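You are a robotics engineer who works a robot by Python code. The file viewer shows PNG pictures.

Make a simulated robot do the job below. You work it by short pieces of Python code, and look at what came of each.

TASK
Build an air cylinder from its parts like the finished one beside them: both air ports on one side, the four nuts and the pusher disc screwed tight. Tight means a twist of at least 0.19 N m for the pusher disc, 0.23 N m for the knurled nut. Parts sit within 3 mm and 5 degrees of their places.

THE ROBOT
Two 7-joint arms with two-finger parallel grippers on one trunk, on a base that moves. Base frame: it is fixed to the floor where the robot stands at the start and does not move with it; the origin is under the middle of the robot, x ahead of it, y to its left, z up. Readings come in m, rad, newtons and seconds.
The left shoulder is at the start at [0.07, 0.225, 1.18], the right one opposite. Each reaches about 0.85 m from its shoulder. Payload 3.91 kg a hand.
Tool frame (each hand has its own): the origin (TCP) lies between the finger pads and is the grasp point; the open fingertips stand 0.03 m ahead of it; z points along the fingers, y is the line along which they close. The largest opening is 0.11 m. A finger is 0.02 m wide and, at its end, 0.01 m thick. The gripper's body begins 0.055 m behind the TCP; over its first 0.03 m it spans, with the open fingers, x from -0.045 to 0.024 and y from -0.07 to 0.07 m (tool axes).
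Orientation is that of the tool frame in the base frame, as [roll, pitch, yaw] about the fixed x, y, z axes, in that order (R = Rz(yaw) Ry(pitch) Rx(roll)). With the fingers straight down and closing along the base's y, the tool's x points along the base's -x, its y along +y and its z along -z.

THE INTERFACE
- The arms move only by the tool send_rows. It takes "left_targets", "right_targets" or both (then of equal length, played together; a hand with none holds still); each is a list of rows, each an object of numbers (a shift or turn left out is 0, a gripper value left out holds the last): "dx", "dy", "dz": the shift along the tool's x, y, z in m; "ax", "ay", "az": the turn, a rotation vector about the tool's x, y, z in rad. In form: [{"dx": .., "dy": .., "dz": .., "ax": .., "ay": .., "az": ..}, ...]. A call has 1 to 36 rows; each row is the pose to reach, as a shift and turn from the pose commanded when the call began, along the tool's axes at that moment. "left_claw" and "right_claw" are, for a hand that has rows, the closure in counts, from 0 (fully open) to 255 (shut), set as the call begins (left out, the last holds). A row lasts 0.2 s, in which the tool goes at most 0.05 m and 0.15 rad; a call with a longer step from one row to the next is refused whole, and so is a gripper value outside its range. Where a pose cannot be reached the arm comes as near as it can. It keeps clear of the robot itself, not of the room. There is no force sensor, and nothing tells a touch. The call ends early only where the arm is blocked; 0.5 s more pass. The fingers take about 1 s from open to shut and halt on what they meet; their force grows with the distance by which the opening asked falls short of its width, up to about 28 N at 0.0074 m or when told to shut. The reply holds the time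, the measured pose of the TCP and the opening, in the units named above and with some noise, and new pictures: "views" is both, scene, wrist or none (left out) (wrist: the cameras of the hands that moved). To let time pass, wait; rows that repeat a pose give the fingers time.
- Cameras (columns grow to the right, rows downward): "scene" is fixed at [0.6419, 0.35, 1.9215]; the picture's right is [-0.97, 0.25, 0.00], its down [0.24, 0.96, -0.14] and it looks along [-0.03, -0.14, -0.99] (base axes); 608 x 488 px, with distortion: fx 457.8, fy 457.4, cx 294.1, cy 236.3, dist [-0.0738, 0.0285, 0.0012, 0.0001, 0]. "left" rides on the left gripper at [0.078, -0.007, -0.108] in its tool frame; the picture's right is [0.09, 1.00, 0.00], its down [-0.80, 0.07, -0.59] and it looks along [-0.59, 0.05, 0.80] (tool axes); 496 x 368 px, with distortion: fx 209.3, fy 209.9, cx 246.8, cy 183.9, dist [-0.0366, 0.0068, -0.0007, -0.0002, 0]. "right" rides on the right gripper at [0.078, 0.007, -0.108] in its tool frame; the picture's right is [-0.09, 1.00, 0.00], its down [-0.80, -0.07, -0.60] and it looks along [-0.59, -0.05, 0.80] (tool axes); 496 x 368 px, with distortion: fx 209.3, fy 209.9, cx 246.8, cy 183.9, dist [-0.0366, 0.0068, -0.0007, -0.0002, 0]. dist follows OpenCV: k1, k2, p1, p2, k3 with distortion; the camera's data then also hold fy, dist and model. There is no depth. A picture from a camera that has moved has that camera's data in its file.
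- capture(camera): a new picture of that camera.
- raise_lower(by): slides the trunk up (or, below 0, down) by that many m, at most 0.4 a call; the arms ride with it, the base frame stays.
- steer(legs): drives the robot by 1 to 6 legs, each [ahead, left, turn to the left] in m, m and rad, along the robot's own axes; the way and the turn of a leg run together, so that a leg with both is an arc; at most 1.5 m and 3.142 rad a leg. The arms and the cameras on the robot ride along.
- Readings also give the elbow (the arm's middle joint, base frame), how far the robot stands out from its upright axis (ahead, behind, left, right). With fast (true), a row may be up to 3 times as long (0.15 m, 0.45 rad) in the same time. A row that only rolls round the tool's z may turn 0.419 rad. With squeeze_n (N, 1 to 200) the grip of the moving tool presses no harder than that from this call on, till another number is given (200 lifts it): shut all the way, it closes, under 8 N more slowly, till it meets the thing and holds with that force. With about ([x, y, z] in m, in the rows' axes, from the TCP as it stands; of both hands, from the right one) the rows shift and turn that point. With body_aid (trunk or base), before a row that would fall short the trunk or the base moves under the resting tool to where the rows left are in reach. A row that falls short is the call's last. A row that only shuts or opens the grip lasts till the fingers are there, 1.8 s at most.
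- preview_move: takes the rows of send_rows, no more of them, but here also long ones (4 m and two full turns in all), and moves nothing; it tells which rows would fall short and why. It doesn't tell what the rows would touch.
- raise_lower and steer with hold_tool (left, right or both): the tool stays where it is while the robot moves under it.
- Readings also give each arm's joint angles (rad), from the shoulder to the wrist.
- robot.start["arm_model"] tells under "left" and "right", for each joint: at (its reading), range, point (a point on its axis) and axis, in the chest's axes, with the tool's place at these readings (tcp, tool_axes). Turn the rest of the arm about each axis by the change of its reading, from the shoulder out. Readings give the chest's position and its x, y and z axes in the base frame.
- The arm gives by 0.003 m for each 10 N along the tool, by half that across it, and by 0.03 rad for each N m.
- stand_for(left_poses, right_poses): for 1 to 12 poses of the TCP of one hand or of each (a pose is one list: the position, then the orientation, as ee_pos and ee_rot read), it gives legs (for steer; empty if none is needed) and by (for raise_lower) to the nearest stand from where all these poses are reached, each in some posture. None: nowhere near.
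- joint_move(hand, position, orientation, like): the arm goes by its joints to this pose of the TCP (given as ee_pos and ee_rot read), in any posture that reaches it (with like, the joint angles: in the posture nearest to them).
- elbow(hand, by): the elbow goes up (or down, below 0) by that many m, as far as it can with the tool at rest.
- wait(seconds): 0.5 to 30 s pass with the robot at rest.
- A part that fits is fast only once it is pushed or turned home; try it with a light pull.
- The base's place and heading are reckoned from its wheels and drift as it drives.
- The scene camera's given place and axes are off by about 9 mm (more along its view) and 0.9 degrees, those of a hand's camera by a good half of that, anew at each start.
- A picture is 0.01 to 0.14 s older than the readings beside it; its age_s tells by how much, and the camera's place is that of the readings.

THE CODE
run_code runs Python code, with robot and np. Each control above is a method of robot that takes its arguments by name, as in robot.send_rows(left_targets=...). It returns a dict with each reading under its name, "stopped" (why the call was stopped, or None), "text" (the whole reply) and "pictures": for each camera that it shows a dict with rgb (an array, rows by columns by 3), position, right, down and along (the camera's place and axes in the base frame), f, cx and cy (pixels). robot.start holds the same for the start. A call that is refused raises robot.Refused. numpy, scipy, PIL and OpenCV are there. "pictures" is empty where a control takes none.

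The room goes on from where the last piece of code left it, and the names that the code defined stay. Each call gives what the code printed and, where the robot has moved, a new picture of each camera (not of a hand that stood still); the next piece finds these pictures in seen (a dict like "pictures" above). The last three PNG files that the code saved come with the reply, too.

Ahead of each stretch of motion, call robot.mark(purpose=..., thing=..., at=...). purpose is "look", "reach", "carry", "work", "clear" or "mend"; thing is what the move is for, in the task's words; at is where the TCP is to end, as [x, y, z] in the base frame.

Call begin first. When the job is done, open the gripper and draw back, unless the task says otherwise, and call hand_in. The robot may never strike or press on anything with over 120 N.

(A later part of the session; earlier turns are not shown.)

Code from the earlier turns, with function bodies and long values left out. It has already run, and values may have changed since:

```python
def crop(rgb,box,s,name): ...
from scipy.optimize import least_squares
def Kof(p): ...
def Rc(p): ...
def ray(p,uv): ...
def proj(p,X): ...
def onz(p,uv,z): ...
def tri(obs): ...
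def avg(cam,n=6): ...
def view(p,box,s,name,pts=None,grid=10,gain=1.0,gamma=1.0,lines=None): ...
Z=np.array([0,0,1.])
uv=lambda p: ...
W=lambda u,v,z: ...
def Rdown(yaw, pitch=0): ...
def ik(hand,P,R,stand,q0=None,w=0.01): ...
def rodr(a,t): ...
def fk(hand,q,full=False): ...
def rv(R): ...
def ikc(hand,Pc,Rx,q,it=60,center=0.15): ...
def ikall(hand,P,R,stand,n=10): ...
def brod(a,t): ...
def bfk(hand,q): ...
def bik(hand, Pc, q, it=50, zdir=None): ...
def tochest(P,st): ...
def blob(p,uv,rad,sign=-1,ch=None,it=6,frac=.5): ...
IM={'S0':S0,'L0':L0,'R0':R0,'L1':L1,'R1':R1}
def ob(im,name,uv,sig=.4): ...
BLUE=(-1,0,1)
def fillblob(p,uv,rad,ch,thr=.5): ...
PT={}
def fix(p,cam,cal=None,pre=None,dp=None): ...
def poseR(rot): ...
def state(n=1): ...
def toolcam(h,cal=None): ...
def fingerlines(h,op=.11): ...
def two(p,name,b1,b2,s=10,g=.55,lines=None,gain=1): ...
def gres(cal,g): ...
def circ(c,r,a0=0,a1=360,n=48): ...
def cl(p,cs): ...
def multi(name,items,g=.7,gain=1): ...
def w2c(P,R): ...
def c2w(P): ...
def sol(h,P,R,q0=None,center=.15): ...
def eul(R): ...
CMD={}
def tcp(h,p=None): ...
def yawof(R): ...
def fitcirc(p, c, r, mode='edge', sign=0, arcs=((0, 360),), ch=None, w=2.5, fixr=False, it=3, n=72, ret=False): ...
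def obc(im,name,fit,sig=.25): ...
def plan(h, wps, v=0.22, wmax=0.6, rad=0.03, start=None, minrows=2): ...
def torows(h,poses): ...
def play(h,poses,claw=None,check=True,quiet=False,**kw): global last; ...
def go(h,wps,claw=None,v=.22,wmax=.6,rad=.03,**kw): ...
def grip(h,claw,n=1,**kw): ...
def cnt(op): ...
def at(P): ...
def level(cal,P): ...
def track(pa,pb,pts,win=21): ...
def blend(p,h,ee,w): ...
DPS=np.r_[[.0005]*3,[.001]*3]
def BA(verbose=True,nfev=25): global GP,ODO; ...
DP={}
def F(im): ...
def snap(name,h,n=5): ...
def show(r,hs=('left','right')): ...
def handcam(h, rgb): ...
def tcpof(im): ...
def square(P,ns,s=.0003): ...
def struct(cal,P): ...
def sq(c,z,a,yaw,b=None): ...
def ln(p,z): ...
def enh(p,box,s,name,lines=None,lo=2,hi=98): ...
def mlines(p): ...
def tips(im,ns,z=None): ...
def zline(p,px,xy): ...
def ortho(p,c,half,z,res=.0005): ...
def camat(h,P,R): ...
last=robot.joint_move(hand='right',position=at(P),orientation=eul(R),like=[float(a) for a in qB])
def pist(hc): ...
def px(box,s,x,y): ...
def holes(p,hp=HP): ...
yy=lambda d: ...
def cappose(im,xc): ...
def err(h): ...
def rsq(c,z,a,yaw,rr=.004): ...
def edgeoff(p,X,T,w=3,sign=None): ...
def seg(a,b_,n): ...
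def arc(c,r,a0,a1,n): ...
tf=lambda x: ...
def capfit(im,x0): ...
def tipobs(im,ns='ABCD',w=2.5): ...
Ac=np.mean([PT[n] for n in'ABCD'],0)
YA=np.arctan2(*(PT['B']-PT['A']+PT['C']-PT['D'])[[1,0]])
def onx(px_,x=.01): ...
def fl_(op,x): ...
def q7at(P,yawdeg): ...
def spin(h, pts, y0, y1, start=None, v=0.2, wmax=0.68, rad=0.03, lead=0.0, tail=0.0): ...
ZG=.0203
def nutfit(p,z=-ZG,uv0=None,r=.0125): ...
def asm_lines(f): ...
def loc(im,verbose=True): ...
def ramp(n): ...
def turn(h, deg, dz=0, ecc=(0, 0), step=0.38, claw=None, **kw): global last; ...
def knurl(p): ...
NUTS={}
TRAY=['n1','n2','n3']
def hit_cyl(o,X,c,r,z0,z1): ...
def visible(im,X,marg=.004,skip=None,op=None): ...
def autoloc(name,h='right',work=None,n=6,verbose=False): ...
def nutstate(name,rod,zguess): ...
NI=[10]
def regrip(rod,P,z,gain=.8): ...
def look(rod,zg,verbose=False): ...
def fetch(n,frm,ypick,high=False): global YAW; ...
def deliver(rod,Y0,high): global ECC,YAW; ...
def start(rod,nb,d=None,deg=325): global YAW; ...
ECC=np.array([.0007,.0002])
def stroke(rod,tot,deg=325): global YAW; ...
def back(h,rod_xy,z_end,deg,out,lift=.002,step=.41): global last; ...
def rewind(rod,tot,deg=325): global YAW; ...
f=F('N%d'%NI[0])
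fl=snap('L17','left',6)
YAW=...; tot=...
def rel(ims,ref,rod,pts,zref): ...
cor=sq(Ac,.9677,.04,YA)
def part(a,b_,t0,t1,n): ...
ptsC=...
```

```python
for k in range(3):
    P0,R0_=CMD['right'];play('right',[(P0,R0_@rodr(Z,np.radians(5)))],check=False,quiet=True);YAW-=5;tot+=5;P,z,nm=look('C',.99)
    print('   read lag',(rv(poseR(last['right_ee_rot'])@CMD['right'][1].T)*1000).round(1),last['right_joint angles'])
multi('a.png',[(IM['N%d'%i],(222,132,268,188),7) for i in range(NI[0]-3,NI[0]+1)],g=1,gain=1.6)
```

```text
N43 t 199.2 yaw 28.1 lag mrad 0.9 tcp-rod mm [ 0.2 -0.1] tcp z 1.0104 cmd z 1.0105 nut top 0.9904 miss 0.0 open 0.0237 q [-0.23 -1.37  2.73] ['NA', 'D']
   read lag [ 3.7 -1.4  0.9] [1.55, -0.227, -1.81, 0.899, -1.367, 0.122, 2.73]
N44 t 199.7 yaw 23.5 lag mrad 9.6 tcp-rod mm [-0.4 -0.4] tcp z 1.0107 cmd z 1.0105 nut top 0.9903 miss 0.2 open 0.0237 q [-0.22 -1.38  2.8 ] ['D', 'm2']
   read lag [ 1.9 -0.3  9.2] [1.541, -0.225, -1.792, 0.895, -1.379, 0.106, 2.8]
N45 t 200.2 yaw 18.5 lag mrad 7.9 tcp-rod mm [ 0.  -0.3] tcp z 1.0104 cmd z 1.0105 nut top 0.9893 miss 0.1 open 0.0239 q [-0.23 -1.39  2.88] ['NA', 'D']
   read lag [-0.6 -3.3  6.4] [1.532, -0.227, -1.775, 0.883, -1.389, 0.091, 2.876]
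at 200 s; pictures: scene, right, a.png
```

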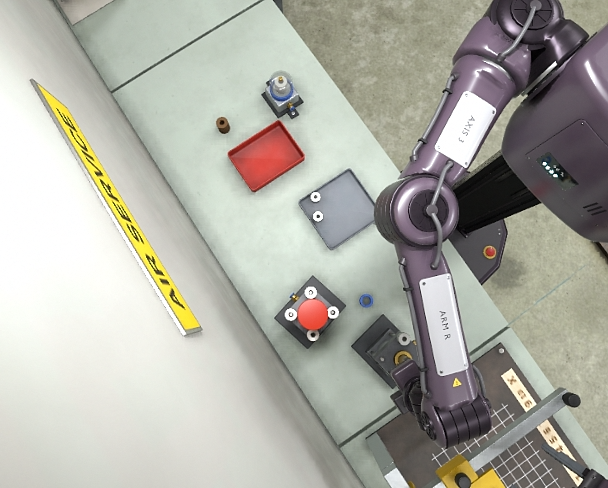

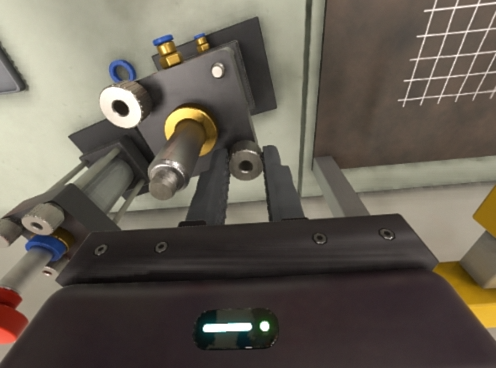

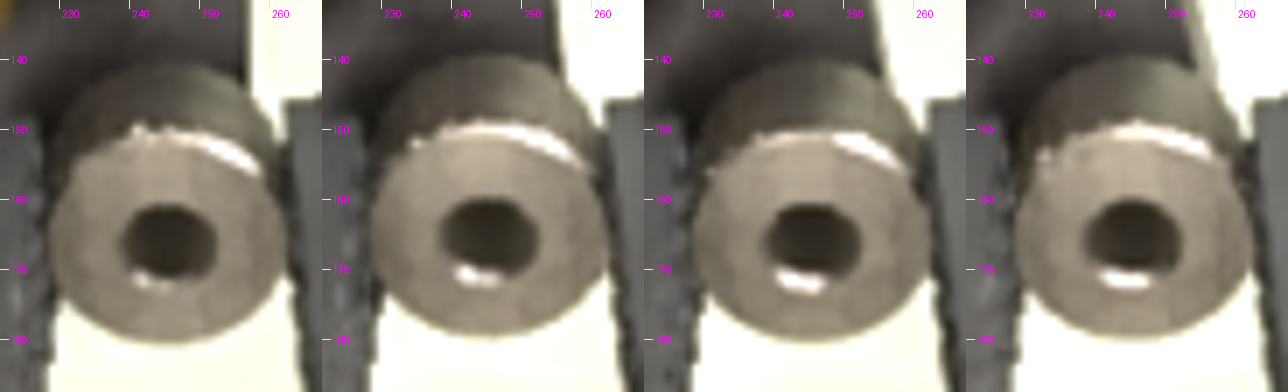

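```python
for im in('N28','N32','N34','N36','N38','N42'):
    f=F(im);o=[]
    for nm_,c_,r_,sg,arcs in[('NA',PT['NA'],.0048,1,((0,360),)),('D',PT['D'],.003,-1,((0,360),)),('bush',[*Ac[:2],.9795],.018,-1,((100,330),)),('tip',[*Ac[:2],1.0436],.005,-1,((0,360),))]:
        ft=fitcirc(f,c_,r_,'edge',sg,arcs=arcs,w=2.5,fixr=True);o.append((nm_,((ft[0]-c_)[:2]*1000).round(2).tolist()))
    e=[np.median(edgeoff(f,*ptsC[k],w=2)[2]).round(2) for k in(5,6,7)]
    print(im,o,e)
multi('a.png',[(IM[i],(110,40,270,190),4) for i in('N32','N38')],g=.8)
```

```text
N28 [('NA', [0.01, -0.06]), ('D', [-0.01, 0.14]), ('bush', [1.02, -0.74]), ('tip', [0.46, -1.21])] [np.float64(1.18), np.float64(-1.03), np.float64(-1.57)]
N32 [('NA', [-0.1, -0.1]), ('D', [0.03, 0.18]), ('bush', [0.72, -0.52]), ('tip', [0.34, -1.11])] [np.float64(1.1), np.float64(-1.36), np.float64(-1.3)]
N34 [('NA', [-0.02, -0.18]), ('D', [0.14, 0.28]), ('bush', [0.94, -0.2]), ('tip', [0.85, -0.54])] [np.float64(0.75), np.float64(-1.08), np.float64(-1.3)]
N36 [('NA', [-0.02, -0.43]), ('D', [-0.02, 0.08]), ('bush', [0.97, 0.03]), ('tip', [1.03, -0.15])] [np.float64(0.47), np.float64(-1.11), np.float64(-1.35)]
N38 [('NA', [-0.06, -0.02]), ('D', [0.11, 0.05]), ('bush', [0.89, 0.19]), ('tip', [0.34, -0.01])] [np.float64(0.69), np.float64(-0.74), np.float64(-0.98)]
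N42 [('NA', [-0.08, -0.03]), ('D', [0.1, 0.11]), ('bush', [0.95, 0.16]), ('tip', [0.54, 0.02])] [np.float64(0.62), np.float64(-0.77), np.float64(-1.08)]
at 200 s; pictures: a.png
```

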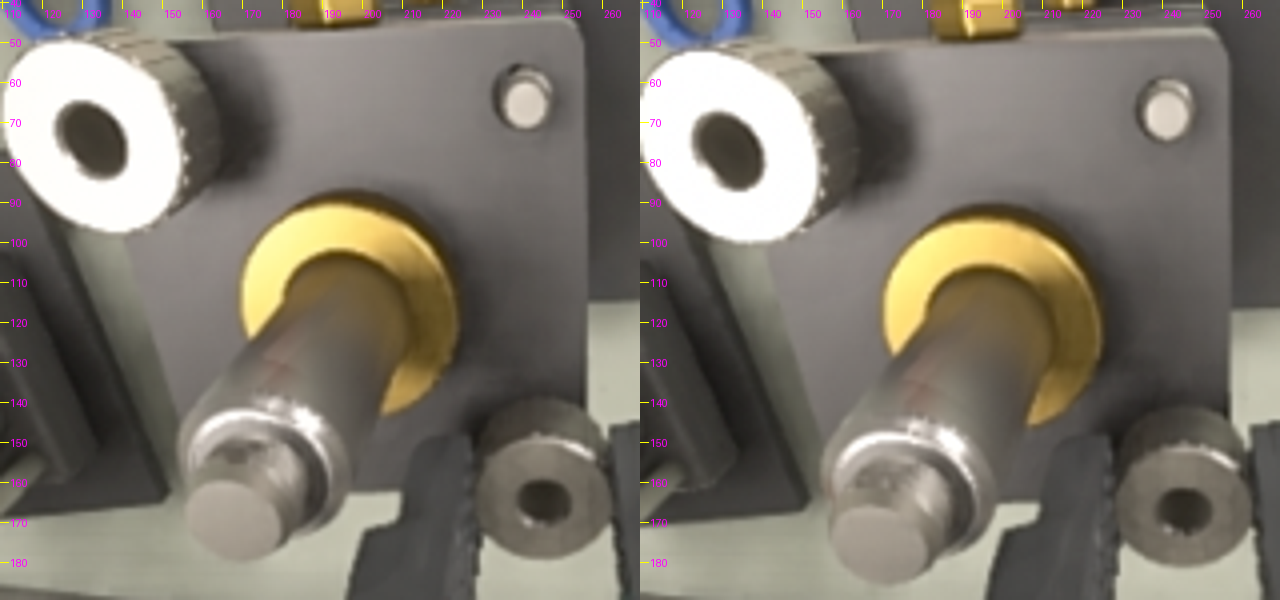

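```python
NUTS['C']=.9902;PT['NC']=np.r_[PT['C'][:2],.9902]
def fetch(n,frm,ypick,high=False,op=.035):
    global YAW
    g=np.r_[PT[n][:2],PT[n][2]+ZG];p0,R=CMD['right'];o=(PT[frm]-Ac)/.0424*[1,1,0];p1=p0+[0,0,.0015]
    if high: pts=[np.r_[p0[:2],1.11],W(.54,.2,1.10),np.r_[g[:2],.92],g];lead=.085
    else: pts=[np.r_[p0[:2],1.05],np.r_[p0[:2],1.05]+o*.07,np.r_[g[:2],.91],g];lead=.07
    ps=spin('right',pts,YAW,ypick,start=p1,lead=lead,tail=.03,rad=.02)
    pv=robot.preview_move(right_targets=torows('right',ps[:36]))['text']
    if 'every row' not in pv: print(pv);return
    robot.mark(purpose='clear',thing='knurled nut',at=at(p1));play('right',[(p1,R)],claw=cnt(op),quiet=True,check=False)
    if last['right_opening']<op-.004: grip('right',cnt(op),quiet=True)
    robot.mark(purpose='reach',thing='knurled nut',at=at(g))
    play('right',ps,check=False);YAW=ypick;TRAY.remove(n)
    NI[0]+=1;f=snap('N%d'%NI[0],'right',5);a,b_=nutfit(f);print(len(ps),a,b_);return a,b_
print(YAW);a,b_=fetch('n2','C',195,True)
if np.linalg.norm(a[0][:2])<.0022: nb=deliver('B',363,True)
```

```text
18
t 207.6 stopped None chest [0.0925, 0.2204, 1.3396]
right tcp [0.5573 0.1607 0.8446] yaw -165.07 open 0.0349 q [1.381, 0.942, -2.15, 1.765, -0.864, -0.241, -0.557]
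   err mm [0.09 0.59 0.2 ] rot mrad [-2.9  1.5 -1.2]
28 (array([ 0.0011,  0.0002, -0.0203]), 0.00502, 0.08, 72) (array([ 0.001 ,  0.0002, -0.0203]), 0.01197, 0.09, 70)
open 0.0238
t 214.3 stopped None chest [0.0901, 0.2213, 1.337]
right tcp [0.5154 0.5054 1.022 ] yaw 3.1 open 0.0236 q [1.866, -0.105, -2.211, 1.288, -0.986, 0.461, -2.826]
   err mm [-0.37  1.36 -0.03] rot mrad [-0.   3.   1.7]
N48 dp [-0.3 -0.7 -0.5 -0.4  0.2  0.2] {'NA': [0.2, 0.1], 'NC': [-0.1, -0.2], 'D': [-0.2, -0.1]}
(array([ 0.0001,  0.0002, -0.0203]), 0.00486, 0.06, 72) (array([ 0.0003,  0.0001, -0.0203]), 0.01194, 0.08, 39)
nut bottom - rod tip mm [-1.0494  0.5568  2.6315]
at 214 s; pictures: scene, right, a.png
```

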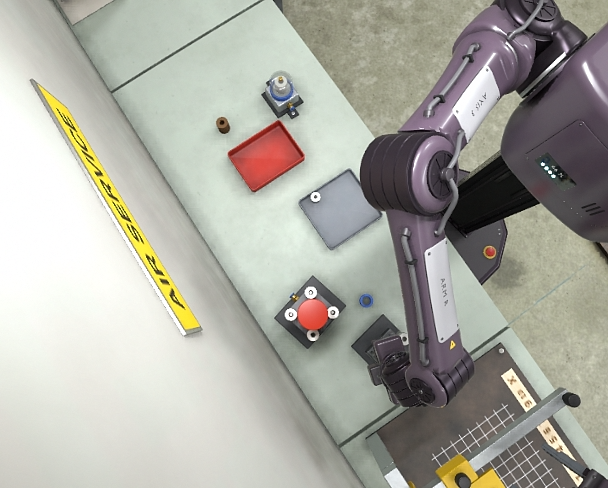

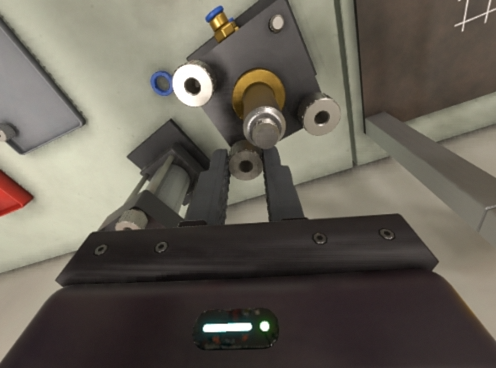

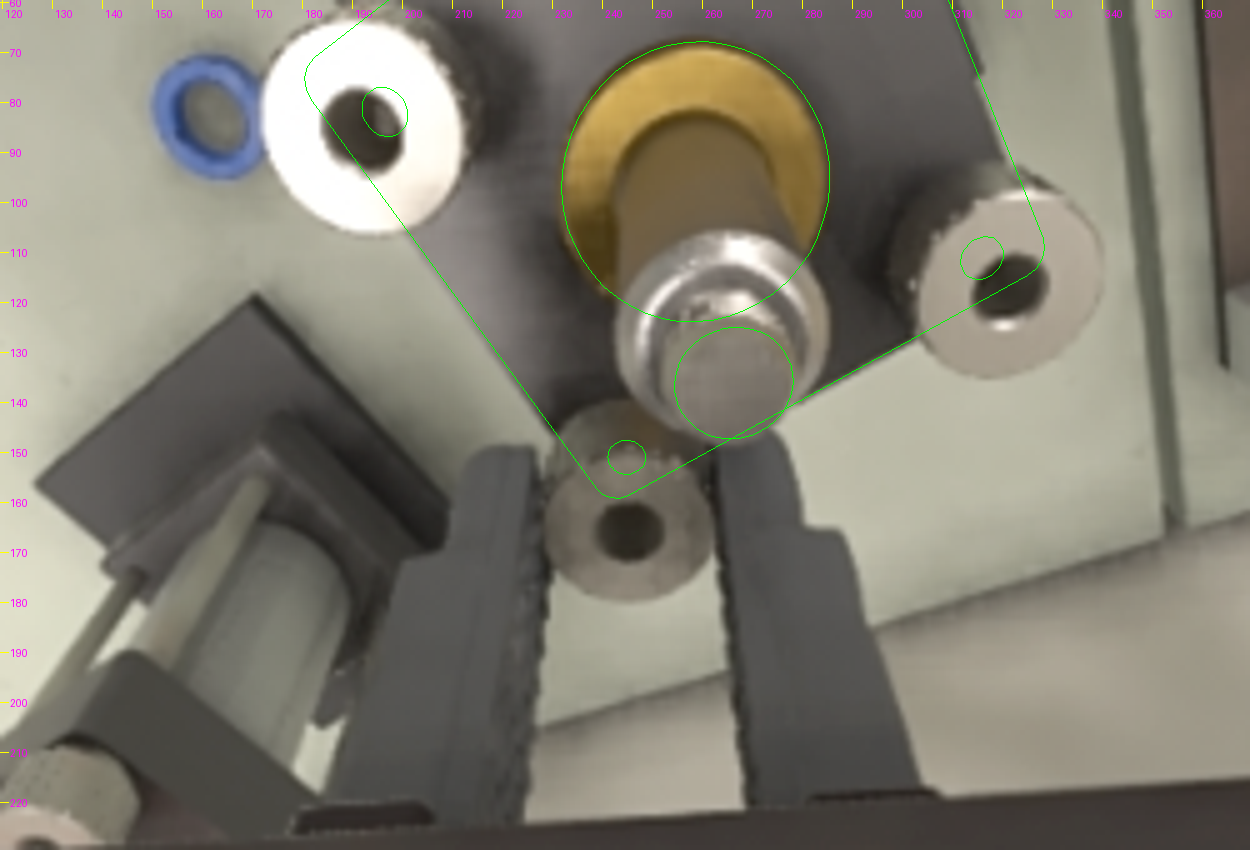

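```python
z=start('B',nb,deg=335);tot=335
if z is not None:
    for k in range(4):
        tot=stroke('B',tot,335)
        if last['stopped']: break
```

```text
N49 t 215.4 yaw 3.1 lag mrad 2.2 tcp-rod mm [ 0.1 -0.3] tcp z 1.0157 cmd z 1.0152 nut top 0.9952 miss 0.1 open 0.0236 q [-0.11 -0.98 -2.83] ['NC', 'D']
N50 t 219.0 yaw 27.9 lag mrad -2.0 tcp-rod mm [ 0.2 -0.1] tcp z 1.0141 cmd z 1.0134 nut top 0.9939 miss 0.1 open 0.0234 q [-0.02 -1.31  2.8 ] ['D', 'ring', 'm2']
N51 t 224.1 yaw 3.2 lag mrad 3.2 tcp-rod mm [-0.5 -1. ] tcp z 1.0153 cmd z 1.0146 nut top 0.9944 miss 0.2 open 0.0295 q [-0.16 -0.83 -2.72] ['NA', 'NC', 'D']
N52 t 228.4 yaw 28.0 lag mrad -0.5 tcp-rod mm [-0.1 -0.2] tcp z 1.014 cmd z 1.013 nut top 0.993 miss 0.1 open 0.0235 q [-0.02 -1.32  2.78] ['D', 'ring', 'm2']
N53 t 232.9 yaw 3.2 lag mrad 3.8 tcp-rod mm [ 0.4 -1.1] tcp z 1.014 cmd z 1.0134 nut top 0.9933 miss 0.3 open 0.0297 q [-0.15 -0.82 -2.72] ['NC', 'D']
N54 t 237.1 yaw 27.8 lag mrad -4.1 tcp-rod mm [-0.2 -0.4] tcp z 1.0128 cmd z 1.0118 nut top 0.992 miss 0.1 open 0.0235 q [-0.03 -1.32  2.78] ['D', 'ring', 'm2']
N55 t 241.7 yaw 3.3 lag mrad 5.8 tcp-rod mm [0.1 0.4] tcp z 1.012 cmd z 1.0121 nut top 0.9919 miss 0.2 open 0.0298 q [-0.16 -0.83 -2.73] ['NA', 'D']
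N56 t 246.5 yaw 27.9 lag mrad -1.3 tcp-rod mm [-0.2 -0.4] tcp z 1.0109 cmd z 1.0105 nut top 0.9908 miss 0.1 open 0.0237 q [-0.02 -1.31  2.79] ['D', 'ring', 'm2']
N57 t 250.9 yaw 3.1 lag mrad 2.2 tcp-rod mm [-0.1  0.5] tcp z 1.011 cmd z 1.0115 nut top 0.9904 miss 0.1 open 0.0294 q [-0.15 -0.87 -2.75] ['NA', 'NC', 'D']
N58 t 256.4 yaw 27.8 lag mrad -3.6 tcp-rod mm [1.5 0.6] tcp z 1.01 cmd z 1.0102 nut top 0.9901 miss 0.1 open 0.0237 q [-0.03 -1.29  2.8 ] ['D', 'ring', 'm2']
at 256 s; pictures: scene, right
```

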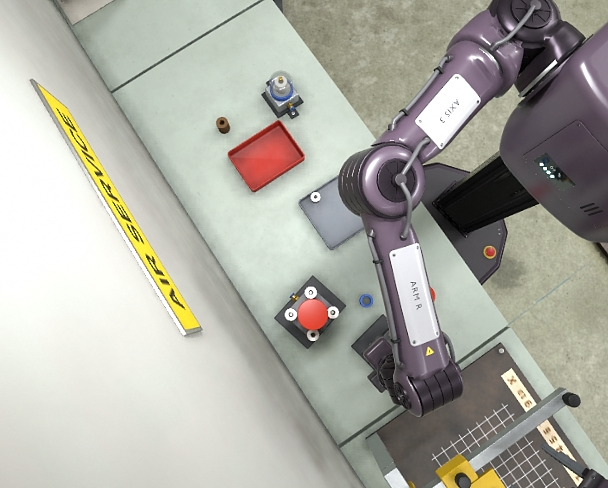

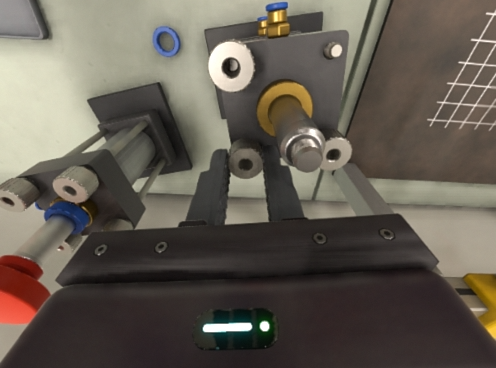

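```python
ptsB=[arc(PT['NA'],.0048,0,345,24),arc(PT['NA'],.012,0,350,30),arc(PT['D'],.003,0,330,12),arc(PT['NC'],.012,-40,170,16),arc(PT['NC'],.0048,0,345,12),arc([*Ac[:2],.9795],.018,100,330,24),part(cor[2],cor[3],.35,.9,12),part(cor[0],cor[1],.4,.75,8),arc(PT['m2'],.012,0,350,16),arc([*PT['ring'][:2],.808],.0165,0,350,16)]
rel(['N50','N52','N54','N56','N58'],'N56','B',ptsB,.9908)
for i in('N56','N58'): print(nutfit(IM[i]))
```

```text
N50 nut z 0.99418 tcp [0.5162 0.5041 1.0144] yaw 27.916 res 0.084 161 0.102
N52 nut z 0.99308 tcp [0.5159 0.504  1.0141] yaw 27.910 res 0.081 161 0.098
N54 nut z 0.99196 tcp [0.5158 0.504  1.0128] yaw 27.737 res 0.072 161 0.083
N56 nut z 0.99080 tcp [0.5158 0.5039 1.0109] yaw 27.927 res 0.002 161 0.005
N58 nut z 0.99021 tcp [0.5175 0.5049 1.01  ] yaw 27.789 res 0.09 161 0.146
((array([ 0.0005,  0.0001, -0.0203]), 0.00493, 0.05, 72), (array([ 0.0006,  0.0002, -0.0203]), 0.01198, 0.23, 41))
((array([-0.0013,  0.0001, -0.0203]), 0.00496, 0.13, 69), (array([-0.0015,  0.0002, -0.0203]), 0.01197, 0.28, 42))
at 256 s; pictures: none, as the robot has not moved
```

```python
NUTS['B']=.9902;PT['NB']=np.r_[PT['B'][:2],.9902]
print(YAW);a,b_=fetch('n1','B',200,True)
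def deliver_low(rod,Y0):
    global YAW,ECC
    grip('right',255,quiet=True);print('open',last['right_opening'])
    if not .0225<last['right_opening']<.0255: return
    NI[0]+=1;f=snap('N%d'%NI[0],'right',5);a,b_=nutfit(f);ECC=a[0][:2]
    off=rodr(Z,np.radians(Y0))@np.r_[ECC,0];tgt=np.r_[PT[rod][:2]-off[:2]-[.0002,.0002],1.022];o=(PT[rod]-Ac)/.0424*[1,1,0];p0=CMD['right'][0]
    pts=[np.r_[p0[:2],.90],W(.50,.25,1.05),np.r_[tgt[:2],1.055]+o*.045,np.r_[tgt[:2],1.05]+o*.003,tgt]
    ps=spin('right',pts,YAW,Y0,lead=.03,tail=.03,rad=.03)
    print('nearest to piston rod',min(np.linalg.norm(P[:2]-Ac[:2]) for P,R in ps))
    robot.mark(purpose='carry',thing='knurled nut',at=at(tgt))
    if play('right',ps) is None: return
    YAW=Y0;NI[0]+=1;nm='N%d'%NI[0];P,Rr=autoloc(nm,work=rod,n=8,verbose=True);f=F(nm);a,b_=nutfit(f);print(a,b_);ECC=a[0][:2]
    nb=P+Rr@np.array([-ECC[0],ECC[1],ZG+.022]);print('nut bottom - rod tip mm',(nb-PT[rod])*1000)
    view(f,(120,60,370,230),5,'a.png',gamma=.8,lines=asm_lines(f)+cl(f,[(*PT['N'+r_],.012) for r_ in'ABC']));return nb
if np.linalg.norm(a[0][:2])<.0022: nb=deliver_low('D',372)
```

```text
28
t 264.5 stopped None chest [0.0918, 0.2187, 1.3341]
right tcp [0.5513 0.1127 0.845 ] yaw -159.99 open 0.0347 q [1.407, 1.107, -2.19, 1.848, -0.836, -0.267, -0.75]
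   err mm [0.18 1.45 0.59] rot mrad [ 0.4 -1.   0.1]
27 (array([ 0.0008,  0.0015, -0.0203]), 0.00497, 0.04, 72) (array([ 0.0007,  0.0015, -0.0203]), 0.01198, 0.07, 72)
open 0.0236
nearest to piston rod 0.04309181414491316
t 271.3 stopped None chest [0.0901, 0.2222, 1.3351]
right tcp [0.4332 0.5258 1.0213] yaw 11.88 open 0.0233 q [1.869, -0.206, -2.119, 1.368, -1.018, 0.4, -2.806]
   err mm [-0.09  0.48 -0.66] rot mrad [ 0.1  1.8 -2. ]
N61 dp [-0.1 -0.  -0.1  0.1 -0.   0. ] {'NA': [-0.0, -0.1], 'ring': [0.1, 0.1]}
(array([ 0.0008,  0.0002, -0.0203]), 0.00499, 0.1, 54) (array([ 0.0003,  0.0002, -0.0203]), 0.01248, 0.13, 63)
nut bottom - rod tip mm [-0.4786  0.4303  2.3349]
at 271 s; pictures: scene, right, a.png
```

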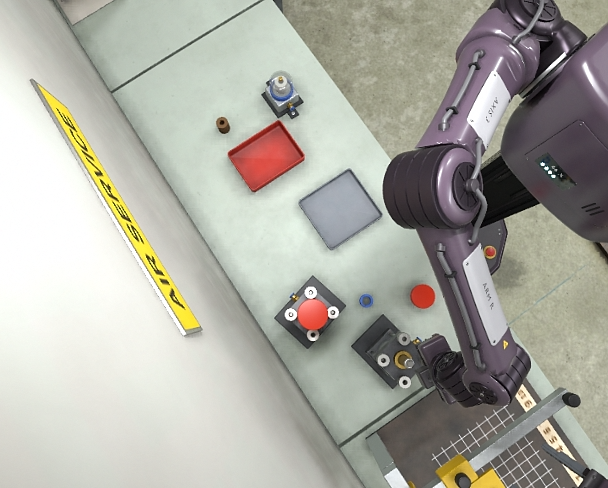

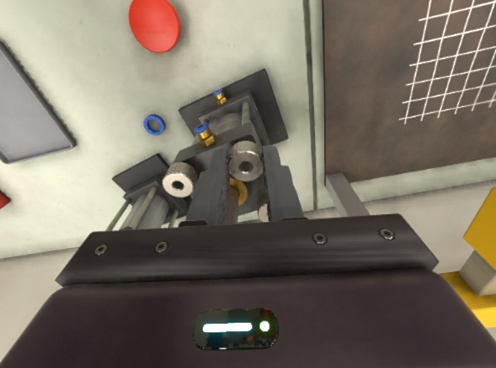

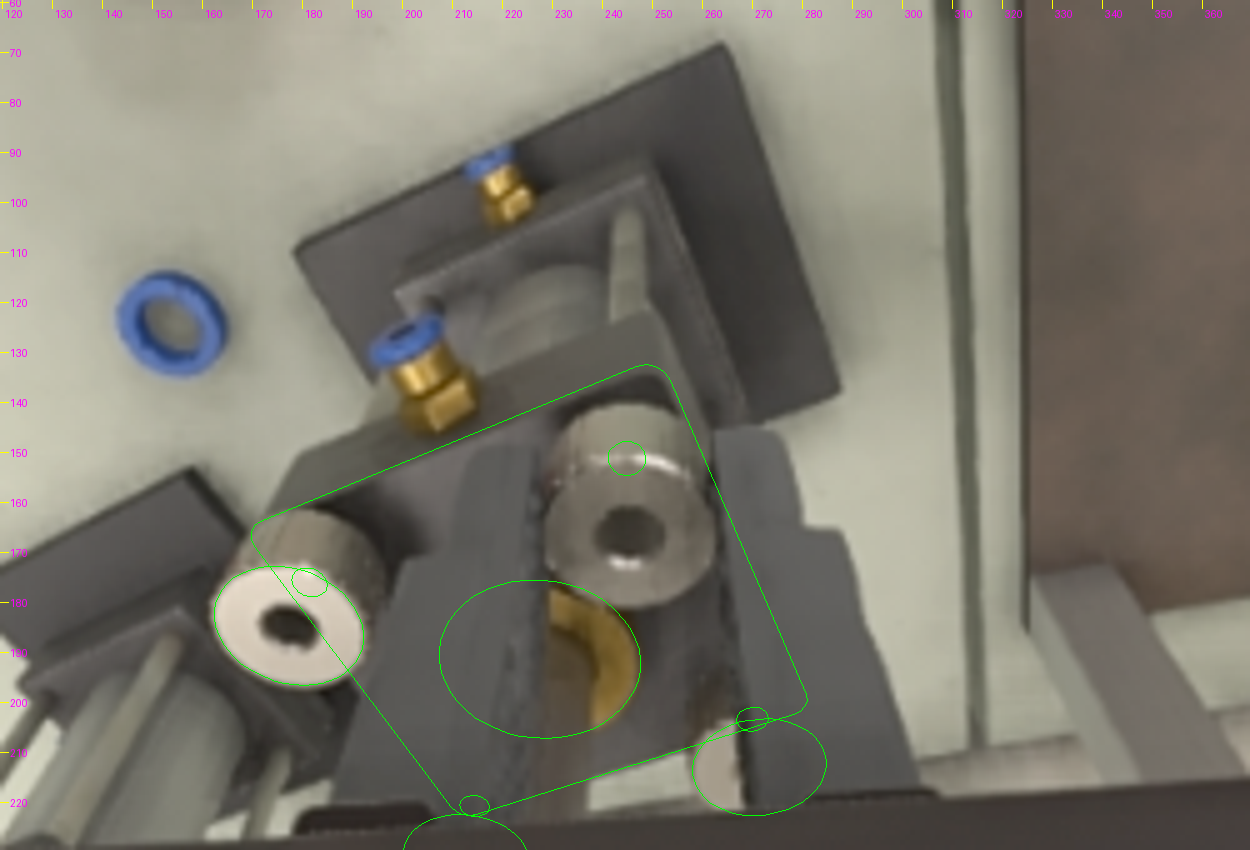

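```python
z=start('D',nb,deg=335);tot=335;ends=['N%d'%NI[0]]
if z is not None:
    for k in range(4):
        tot=stroke('D',tot,335);ends.append('N%d'%NI[0])
        if last['stopped']: break
f=F(ends[-1]);view(f,(100,40,330,225),5,'a.png',gamma=.8,lines=asm_lines(f)+cl(f,[(*PT[r_][:2],.9902,.012) for r_ in'ABCD']))
```

```text
N62 t 272.9 yaw 11.8 lag mrad -3.0 tcp-rod mm [-0.4 -0. ] tcp z 1.0156 cmd z 1.0155 nut top 0.9945 miss 0.2 open 0.0233 q [-0.21 -1.01 -2.81] ['NA', 'ring']
N63 t 276.5 yaw 36.8 lag mrad -2.7 tcp-rod mm [-0.6 -0.3] tcp z 1.0149 cmd z 1.0137 nut top 0.9948 miss 0.4 open 0.0233 q [-0.13 -1.31  2.85] ['NA', 'ring']
N64 t 281.1 yaw 12.3 lag mrad 4.8 tcp-rod mm [-0.7 -0.3] tcp z 1.0149 cmd z 1.0146 nut top 0.9937 miss 1.1 open 0.0297 q [-0.25 -0.87 -2.72] ['ring']
N65 t 285.4 yaw 36.8 lag mrad -3.4 tcp-rod mm [ 0.1 -0.1] tcp z 1.0132 cmd z 1.013 nut top 0.993 miss 0.1 open 0.0237 q [-0.13 -1.32  2.84] ['NA', 'ring']
N66 t 290.1 yaw 11.8 lag mrad -2.9 tcp-rod mm [-0.6 -0.2] tcp z 1.0135 cmd z 1.0134 nut top 0.993 miss 0.8 open 0.0297 q [-0.25 -0.91 -2.74] ['ring']
N67 t 294.4 yaw 36.7 lag mrad -5.3 tcp-rod mm [0.1 0.2] tcp z 1.0122 cmd z 1.0118 nut top 0.9922 miss 0.3 open 0.0235 q [-0.13 -1.31  2.85] ['NA', 'ring']
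N68 t 298.9 yaw 12.2 lag mrad 3.7 tcp-rod mm [ 0.2 -0.1] tcp z 1.011 cmd z 1.0121 nut top 0.9911 miss 0.3 open 0.0297 q [-0.26 -0.87 -2.72] ['NA', 'ring']
N69 t 303.4 yaw 36.6 lag mrad -7.2 tcp-rod mm [ 0.1 -0. ] tcp z 1.0106 cmd z 1.0105 nut top 0.9908 miss 0.1 open 0.0237 q [-0.13 -1.33  2.83] ['NA', 'ring']
N70 t 307.8 yaw 12.2 lag mrad 3.0 tcp-rod mm [0.3 0.1] tcp z 1.0115 cmd z 1.0115 nut top 0.9898 miss 0.2 open 0.0293 q [-0.25 -0.92 -2.76] ['ring', 'NA']
N71 t 312.2 yaw 37.0 lag mrad -0.2 tcp-rod mm [0.3 0.1] tcp z 1.0098 cmd z 1.0102 nut top 0.9903 miss 0.2 open 0.0237 q [-0.14 -1.29  2.84] ['NA', 'ring']
at 312 s; pictures: scene, right, a.png
```

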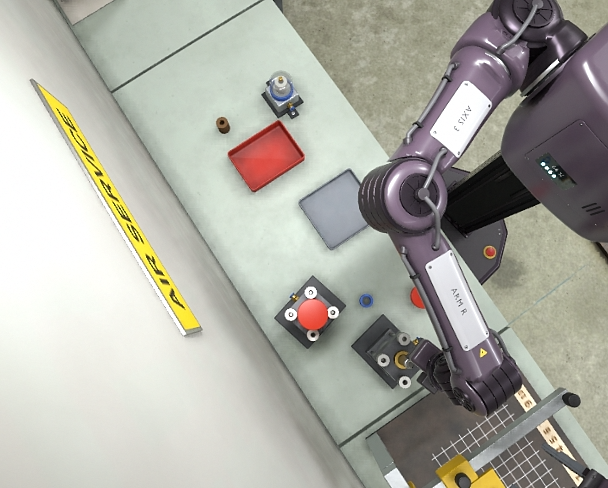

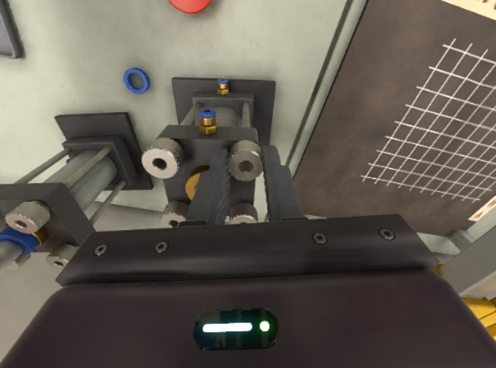

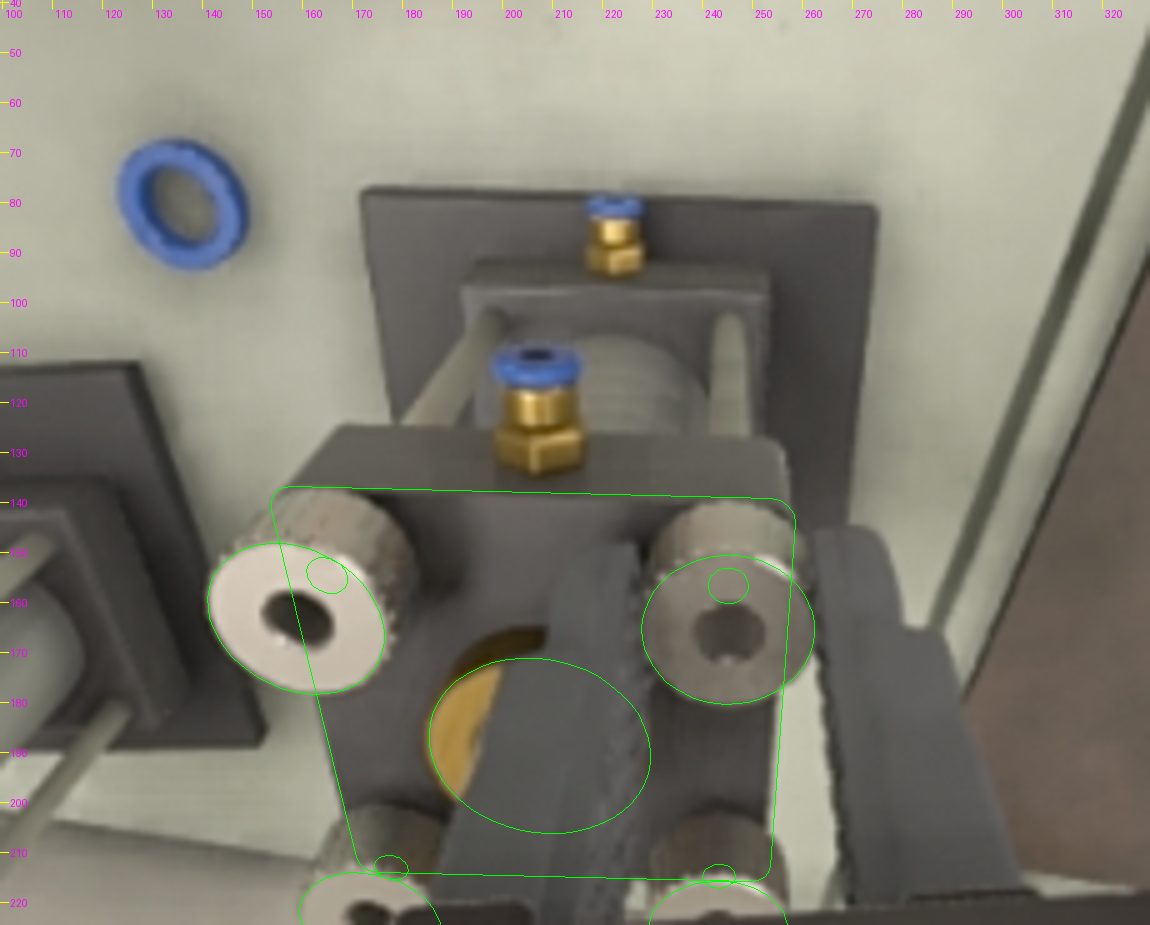

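```python
blk=sq(Ac,.8385,.039,YA);corb=sq(Ac,.9395,.04,YA)
ptsD=[arc(PT['NA'],.0048,0,345,24),arc(PT['NA'],.012,0,350,30),arc(PT['NC'],.012,150,280,8),arc(PT['NB'],.012,160,300,8),part(cor[2],cor[3],.45,.8,8),part(corb[3],corb[0],.08,.3,6),part(corb[3],corb[0],.72,.92,6),arc(PT['m2'],.012,0,350,16),arc([*PT['ring'][:2],.808],.0165,0,350,16),part(PT['c1'],PT['c2'],.05,.95,14)]
print(ends);rel(ends,ends[-2],'D',ptsD,.9908)
ptsA=[arc(PT['D'],.003,0,330,12),arc(PT['B'],.003,0,330,12),arc(PT['m2'],.012,0,350,16),arc([*PT['ring'][:2],.808],.0165,0,350,16),part(PT['c1'],PT['c2'],.05,.95,14),part(PT['c1'],PT['c3'],.05,.95,14),arc(PT['m3'],.012,0,350,16)]
rel(['N5','N13','N15','N19','N23'],'N19','A',ptsA,.9908)
```

```text
['N63', 'N65', 'N67', 'N69', 'N71']
N63 nut z 0.99424 tcp [0.4339 0.5252 1.0143] yaw 36.985 res 0.075 119 0.143
N65 nut z 0.99313 tcp [0.4342 0.5255 1.0136] yaw 36.870 res 0.088 119 0.111
N67 nut z 0.99203 tcp [0.4344 0.5257 1.012 ] yaw 36.736 res 0.069 119 0.089
N69 nut z 0.99081 tcp [0.4344 0.5257 1.0106] yaw 36.587 res 0.005 119 0.01
N71 nut z 0.99044 tcp [0.4344 0.5257 1.0102] yaw 37.042 res 0.07 119 0.071
N5 nut z 0.99432 tcp [0.4639 0.4733 1.0143] yaw 46.688 res 0.076 77 0.134
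N13 nut z 0.99306 tcp [0.4649 0.4742 1.013 ] yaw 46.837 res 0.057 80 0.123
N15 nut z 0.99206 tcp [0.4648 0.4744 1.0108] yaw 46.887 res 0.05 81 0.117
N19 nut z 0.99081 tcp [0.4646 0.474  1.0104] yaw 46.700 res 0.005 81 0.016
N23 nut z 0.98988 tcp [0.4645 0.4742 1.0084] yaw 48.567 res 0.089 77 0.133
at 312 s; pictures: none, as the robot has not moved
```

```python
NUTS['D']=.9902;PT['ND']=np.r_[PT['D'][:2],.9902]
def Rside(az,tilt=0,up=True):
    z=np.array([np.cos(az)*np.cos(tilt),np.sin(az)*np.cos(tilt),-np.sin(tilt)]);x=np.array([np.cos(az)*np.sin(tilt),np.sin(az)*np.sin(tilt),np.cos(tilt)])*(1 if up else -1)
    return np.stack([x,np.cross(z,x),z],1)
print(np.round(Rdown(0,np.pi/2),2),np.round(Rside(0,0,False),2))
STAND=(last['chest position'][0],last['chest position'][1],.506,last['chest position'][2])
for h,azs in(('left',(-10,10,30,50)),('right',(40,60,80,100))):
    for az in azs:
        for up in(False,True):
            R=Rside(np.radians(az),0,up);P=np.r_[Ac[:2],1.006]-R[:,2]*.016
            o=ikall(h,P,R,STAND,n=14)
            print(h,az,'up' if up else 'down',[(q.round(2).tolist(),round(mg,2),uv(c2w(el)[0]).round(2).tolist()) for q,mg,el in o[:3]])
```

```text
[[-0.  0.  1.]
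 [ 0.  1.  0.]
 [-1.  0. -0.]] [[-0. -0.  1.]
 [-0.  1.  0.]
 [-1.  0. -0.]]
left -10 down [([0.12, 0.89, -1.04, 1.9, 0.45, 0.15, 0.65], np.float64(0.62), [0.18, 0.64, 1.14]), ([-0.24, 0.62, -0.49, 1.91, -0.0, 0.2, 0.4], np.float64(0.6), [0.12, 0.57, 1.09])]
left -10 up [([0.23, 0.92, -1.19, 1.89, 0.54, 0.13, -2.44], np.float64(0.62), [0.2, 0.64, 1.15]), ([-0.17, 0.71, -0.63, 1.91, 0.14, 0.2, -2.67], np.float64(0.6), [0.13, 0.59, 1.1])]
left 10 down [([-0.11, 0.62, -0.92, 1.93, 0.67, -0.0, 0.35], np.float64(0.59), [0.15, 0.57, 1.08])]
left 10 up [([-0.25, 0.5, -0.71, 1.94, 0.49, 0.05, -2.9], np.float64(0.57), [0.11, 0.53, 1.07])]
left 30 down [([-0.27, 0.2, -0.79, 1.85, 0.83, 0.07, 0.01], np.float64(0.61), [0.12, 0.45, 1.05]), ([1.36, 0.22, -2.34, 1.85, -0.82, -1.97, -3.14], np.float64(0.04), [0.46, 0.51, 1.26])]
left 30 up [([-0.29, 0.18, -0.76, 1.85, 0.8, 0.09, 3.13], np.float64(0.58), [0.11, 0.44, 1.05]), ([1.36, 0.22, -2.34, 1.85, -0.81, -1.97, 0.0], np.float64(0.04), [0.46, 0.51, 1.26])]
left 50 down [([-0.28, -0.18, -0.73, 1.65, 1.04, 0.28, -0.14], np.float64(0.23), [0.13, 0.34, 1.05])]
left 50 up [([-0.25, -0.15, -0.76, 1.64, 1.09, 0.25, 3.03], np.float64(0.25), [0.14, 0.34, 1.05])]
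right 40 down [([-0.09, 0.05, -1.0, 1.64, 0.81, 0.05, -0.02], np.float64(0.45), [0.25, -0.03, 1.04]), ([1.39, -0.14, -2.35, 1.64, -0.82, -1.79, 3.13], np.float64(0.22), [0.54, 0.07, 1.27])]
right 40 up [([0.01, 0.11, -1.13, 1.62, 0.94, -0.02, -3.07], np.float64(0.51), [0.28, -0.05, 1.04]), ([1.39, -0.14, -2.35, 1.64, -0.82, -1.79, -0.01], np.float64(0.22), [0.54, 0.07, 1.27])]
right 60 down [([0.03, 0.35, -1.02, 1.77, 0.49, -0.02, 0.23], np.float64(0.75), [0.3, -0.12, 1.05])]
right 60 up [([0.01, 0.35, -1.0, 1.77, 0.47, -0.01, -2.92], np.float64(0.75), [0.29, -0.11, 1.05])]
right 80 down [([0.16, 0.53, -0.95, 1.75, 0.09, 0.12, 0.44], np.float64(0.76), [0.34, -0.16, 1.08])]
right 80 up [([0.27, 0.58, -1.1, 1.75, 0.21, 0.11, -2.61], np.float64(0.76), [0.36, -0.17, 1.09])]
right 100 down [([0.39, 0.59, -1.0, 1.61, -0.23, 0.4, 0.57], np.float64(0.91), [0.4, -0.17, 1.1]), ([0.74, 0.68, -1.53, 1.61, 0.23, 0.4, 0.87], np.float64(0.91), [0.46, -0.18, 1.16])]
right 100 up [([0.51, 0.64, -1.19, 1.61, -0.06, 0.41, -2.46], np.float64(0.9), [0.42, -0.17, 1.12])]
at 312 s; pictures: none, as the robot has not moved
```

```python
p0,R=CMD['right'];p1=p0+[0,0,.0015]
robot.mark(purpose='clear',thing='knurled nut',at=at(p1));play('right',[(p1,R)],claw=cnt(.031),quiet=True,check=False)
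if last['right_opening']<.028: grip('right',cnt(.031),quiet=True)
pol=lambda deg,r,z:np.r_[Ac[:2]+r*np.array([np.cos(np.radians(deg)),np.sin(np.radians(deg))]),z]
g=np.r_[PT['A'][:2]-[.0001,.0001],1.0105]
robot.mark(purpose='reach',thing='knurled nut',at=at(g))
ps=spin('right',[pol(165.3,.043,1.028),pol(185,.054,1.03),pol(210,.055,1.03),pol(235,.054,1.03),np.r_[g[:2],1.028],g],YAW,120,lead=.02,tail=.02,rad=.008,v=.08)
play('right',ps,quiet=True);YAW=120;del NUTS['A']
P,z,nm=look('A',.99,True);NUTS['A']=.99
```

```text
N72 dp [ 0.1 -0.5 -0.4 -0.4 -0.  -0.1] {'NB': [0.0, -0.2]}
N72 t 316.5 yaw 120.1 lag mrad 2.0 tcp-rod mm [-0.1  0.3] tcp z 1.0104 cmd z 1.0105 nut top 0.9906 miss 0.1 open 0.0303 q [-0.02 -1.04  1.52] ['NB']
at 317 s; pictures: scene, right
```

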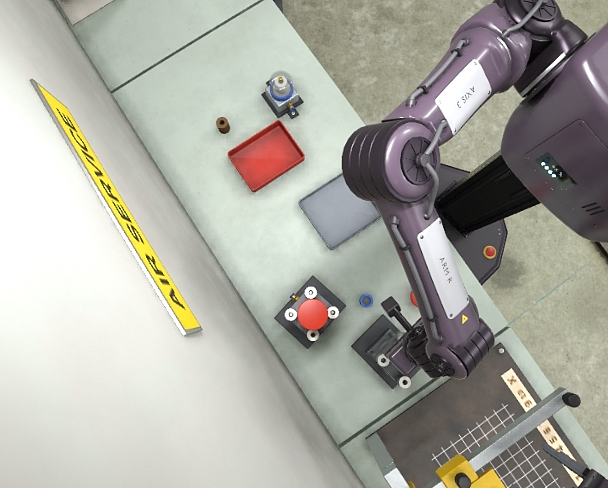

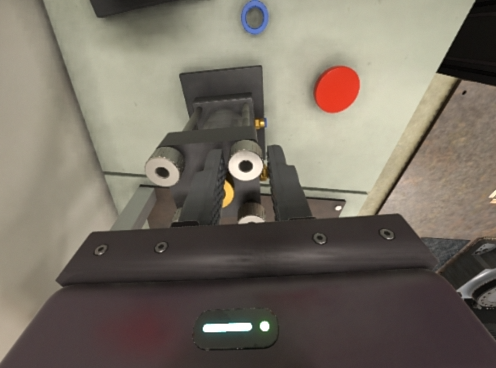

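```python
robot.mark(purpose='work',thing='knurled nut',at=at(CMD['right'][0]))
grip('right',255,quiet=True);print(last['right_opening'])
turn('right',72,.0003,step=.3);YAW-=72;P,z,nm=look('A',.99,True)
ptsA2=[arc(PT['m2'],.012,0,350,16),arc([*PT['ring'][:2],.808],.0165,0,350,16),part(PT['c1'],PT['c2'],.05,.95,14),part(PT['c1'],PT['c3'],.05,.95,14),arc(PT['m3'],.012,0,350,16),part(corb[3],corb[0],.08,.3,6),part(corb[3],corb[0],.72,.92,6)]
rel(['N19','N23',nm],'N19','A',ptsA2,.9908)
multi('a.png',[(IM[i],(222,132,268,188),11) for i in('N23',nm)],g=1,gain=1.5)
```

```text
0.0235
N73 dp [-0.3 -0.2 -0.1 -0.   0.   0.2] {'ND': [-0.0, -0.3], 'ring': [0.6, 0.1], 'm2': [-0.3, 0.3]}
N73 t 318.9 yaw 48.2 lag mrad 2.9 tcp-rod mm [ 0.3 -0.1] tcp z 1.0106 cmd z 1.0102 nut top 0.9906 miss 0.3 open 0.024 q [ 0.04 -1.24  2.67] ['ND', 'ring', 'm2']
N19 nut z 0.99080 tcp [0.4646 0.474  1.0104] yaw 46.704 res 0.005 66 0.016
N23 nut z 0.98822 tcp [0.4634 0.4738 1.0083] yaw 48.794 res 0.095 63 0.418
N73 nut z 0.98925 tcp [0.4638 0.4742 1.0099] yaw 48.129 res 0.057 64 0.471
at 319 s; pictures: scene, right, a.png
```

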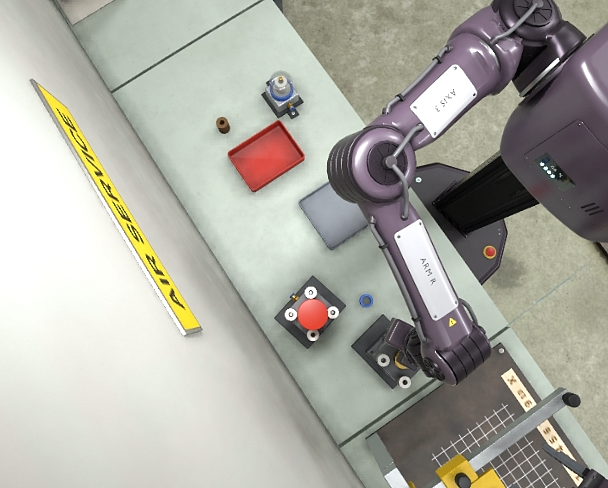

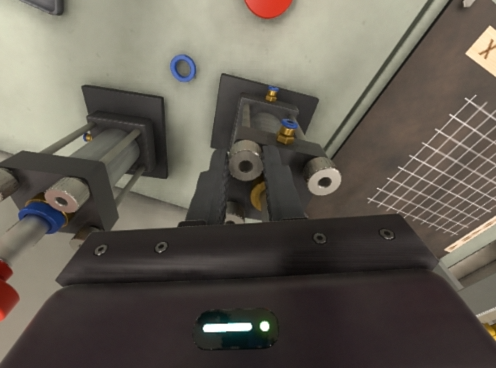

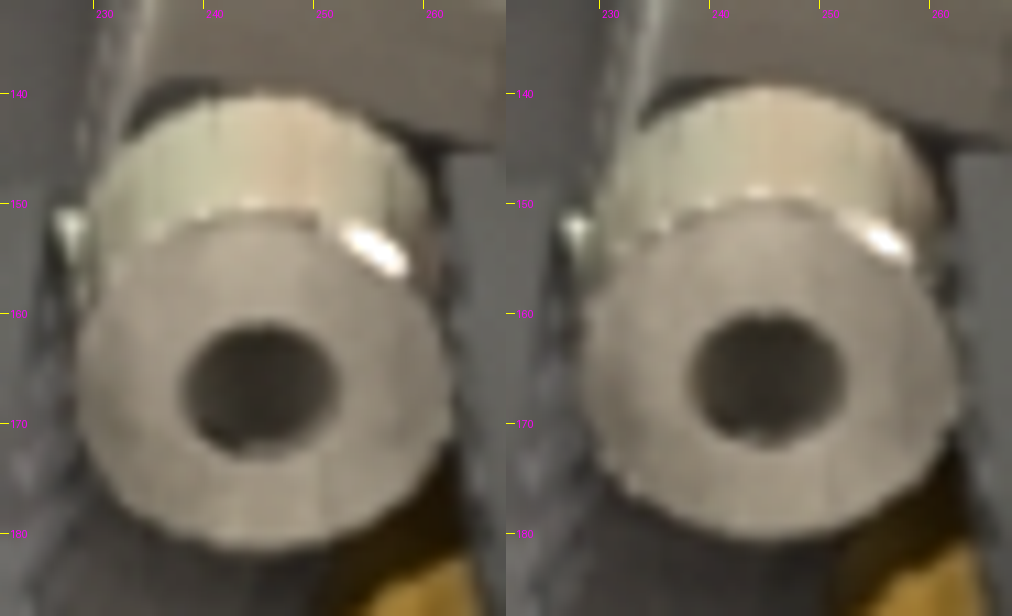

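```python
p0,R=CMD['right'];p1=p0+[0,0,.0015];g=np.r_[PT['ring'][:2]-[.0002,.0005],.8318];print(PT['ring'],sol('right',g,yy(95))[:3])
ps=spin('right',[np.r_[p0[:2],1.045],np.r_[g[:2]+[-.005,-.008],1.04],np.r_[g[:2]+[-.003,-.005],.90],np.r_[g[:2],.87],g],YAW,95,start=p1,lead=.035,tail=.19,rad=.015,v=.16)
print([(P[2].round(3).item(),round(yawof(R_))) for P,R_ in ps])
pv=robot.preview_move(right_targets=torows('right',ps))['text'];print(pv)
if 'every row' in pv:
    robot.mark(purpose='clear',thing='knurled nut',at=at(p1));play('right',[(p1,R)],claw=cnt(.046),quiet=True,check=False)
    if last['right_opening']<.04: grip('right',cnt(.046),quiet=True)
    robot.mark(purpose='reach',thing='blue ring',at=at(g));play('right',ps,check=False);YAW=95
    f=snap('G1','right',8);hc=handcam('right',f)
    for z in(-.023,-.025,-.027): print(fitcirc(hc,[0,0,z],.0105,'edge',1,ch=BLUE,arcs=((90,270),),w=3),fitcirc(hc,[0,0,z],.0165,'edge',-1,ch=BLUE,arcs=((-90,90),),w=3))
    view(f,(200,120,295,200),10,'a.png',lines=cl(f,[(*PT['ring'][:2],z,.0165) for z in(.80,.808)]+[(*PT['ring'][:2],.808,.0105)]))
```

```text
[0.4933 0.3867 0.8048] (array([ 1.2411,  0.2681, -1.9276,  1.3665, -1.0703, -0.2251,  1.5175]), np.float64(1.594436429147036e-16), np.float64(0.3958134653278971))
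[(1.019, 48), (1.041, 48), (1.044, 54), (1.043, 61), (1.042, 69), (1.041, 76), (1.041, 83), (1.032, 90), (1.01, 95), (0.981, 95), (0.951, 95), (0.921, 95), (0.891, 95), (0.862, 95), (0.839, 95), (0.832, 95)]
every row is in reach
t 323.2 stopped None chest [0.0904, 0.22, 1.3394]
right tcp [0.4922 0.3875 0.8325] yaw 94.91 open 0.0461 q [1.393, 0.175, -2.19, 1.398, -0.902, -0.072, 1.677]
   err mm [-0.92  1.27  0.66] rot mrad [-1.6  2.5 -1.6]
(array([-0.0011, -0.0012, -0.023 ]), 0.00977, 0.2, 36) (array([-0.0004, -0.0012, -0.023 ]), 0.01573, 0.09, 36)
(array([ 0.0001, -0.0013, -0.025 ]), 0.00996, 0.19, 36) (array([ 0.0008, -0.0013, -0.025 ]), 0.01597, 0.1, 36)
(array([ 0.0013, -0.0015, -0.027 ]), 0.01017, 0.16, 34) (array([ 0.002 , -0.0014, -0.027 ]), 0.01618, 0.1, 36)
at 323 s; pictures: scene, right, a.png
```

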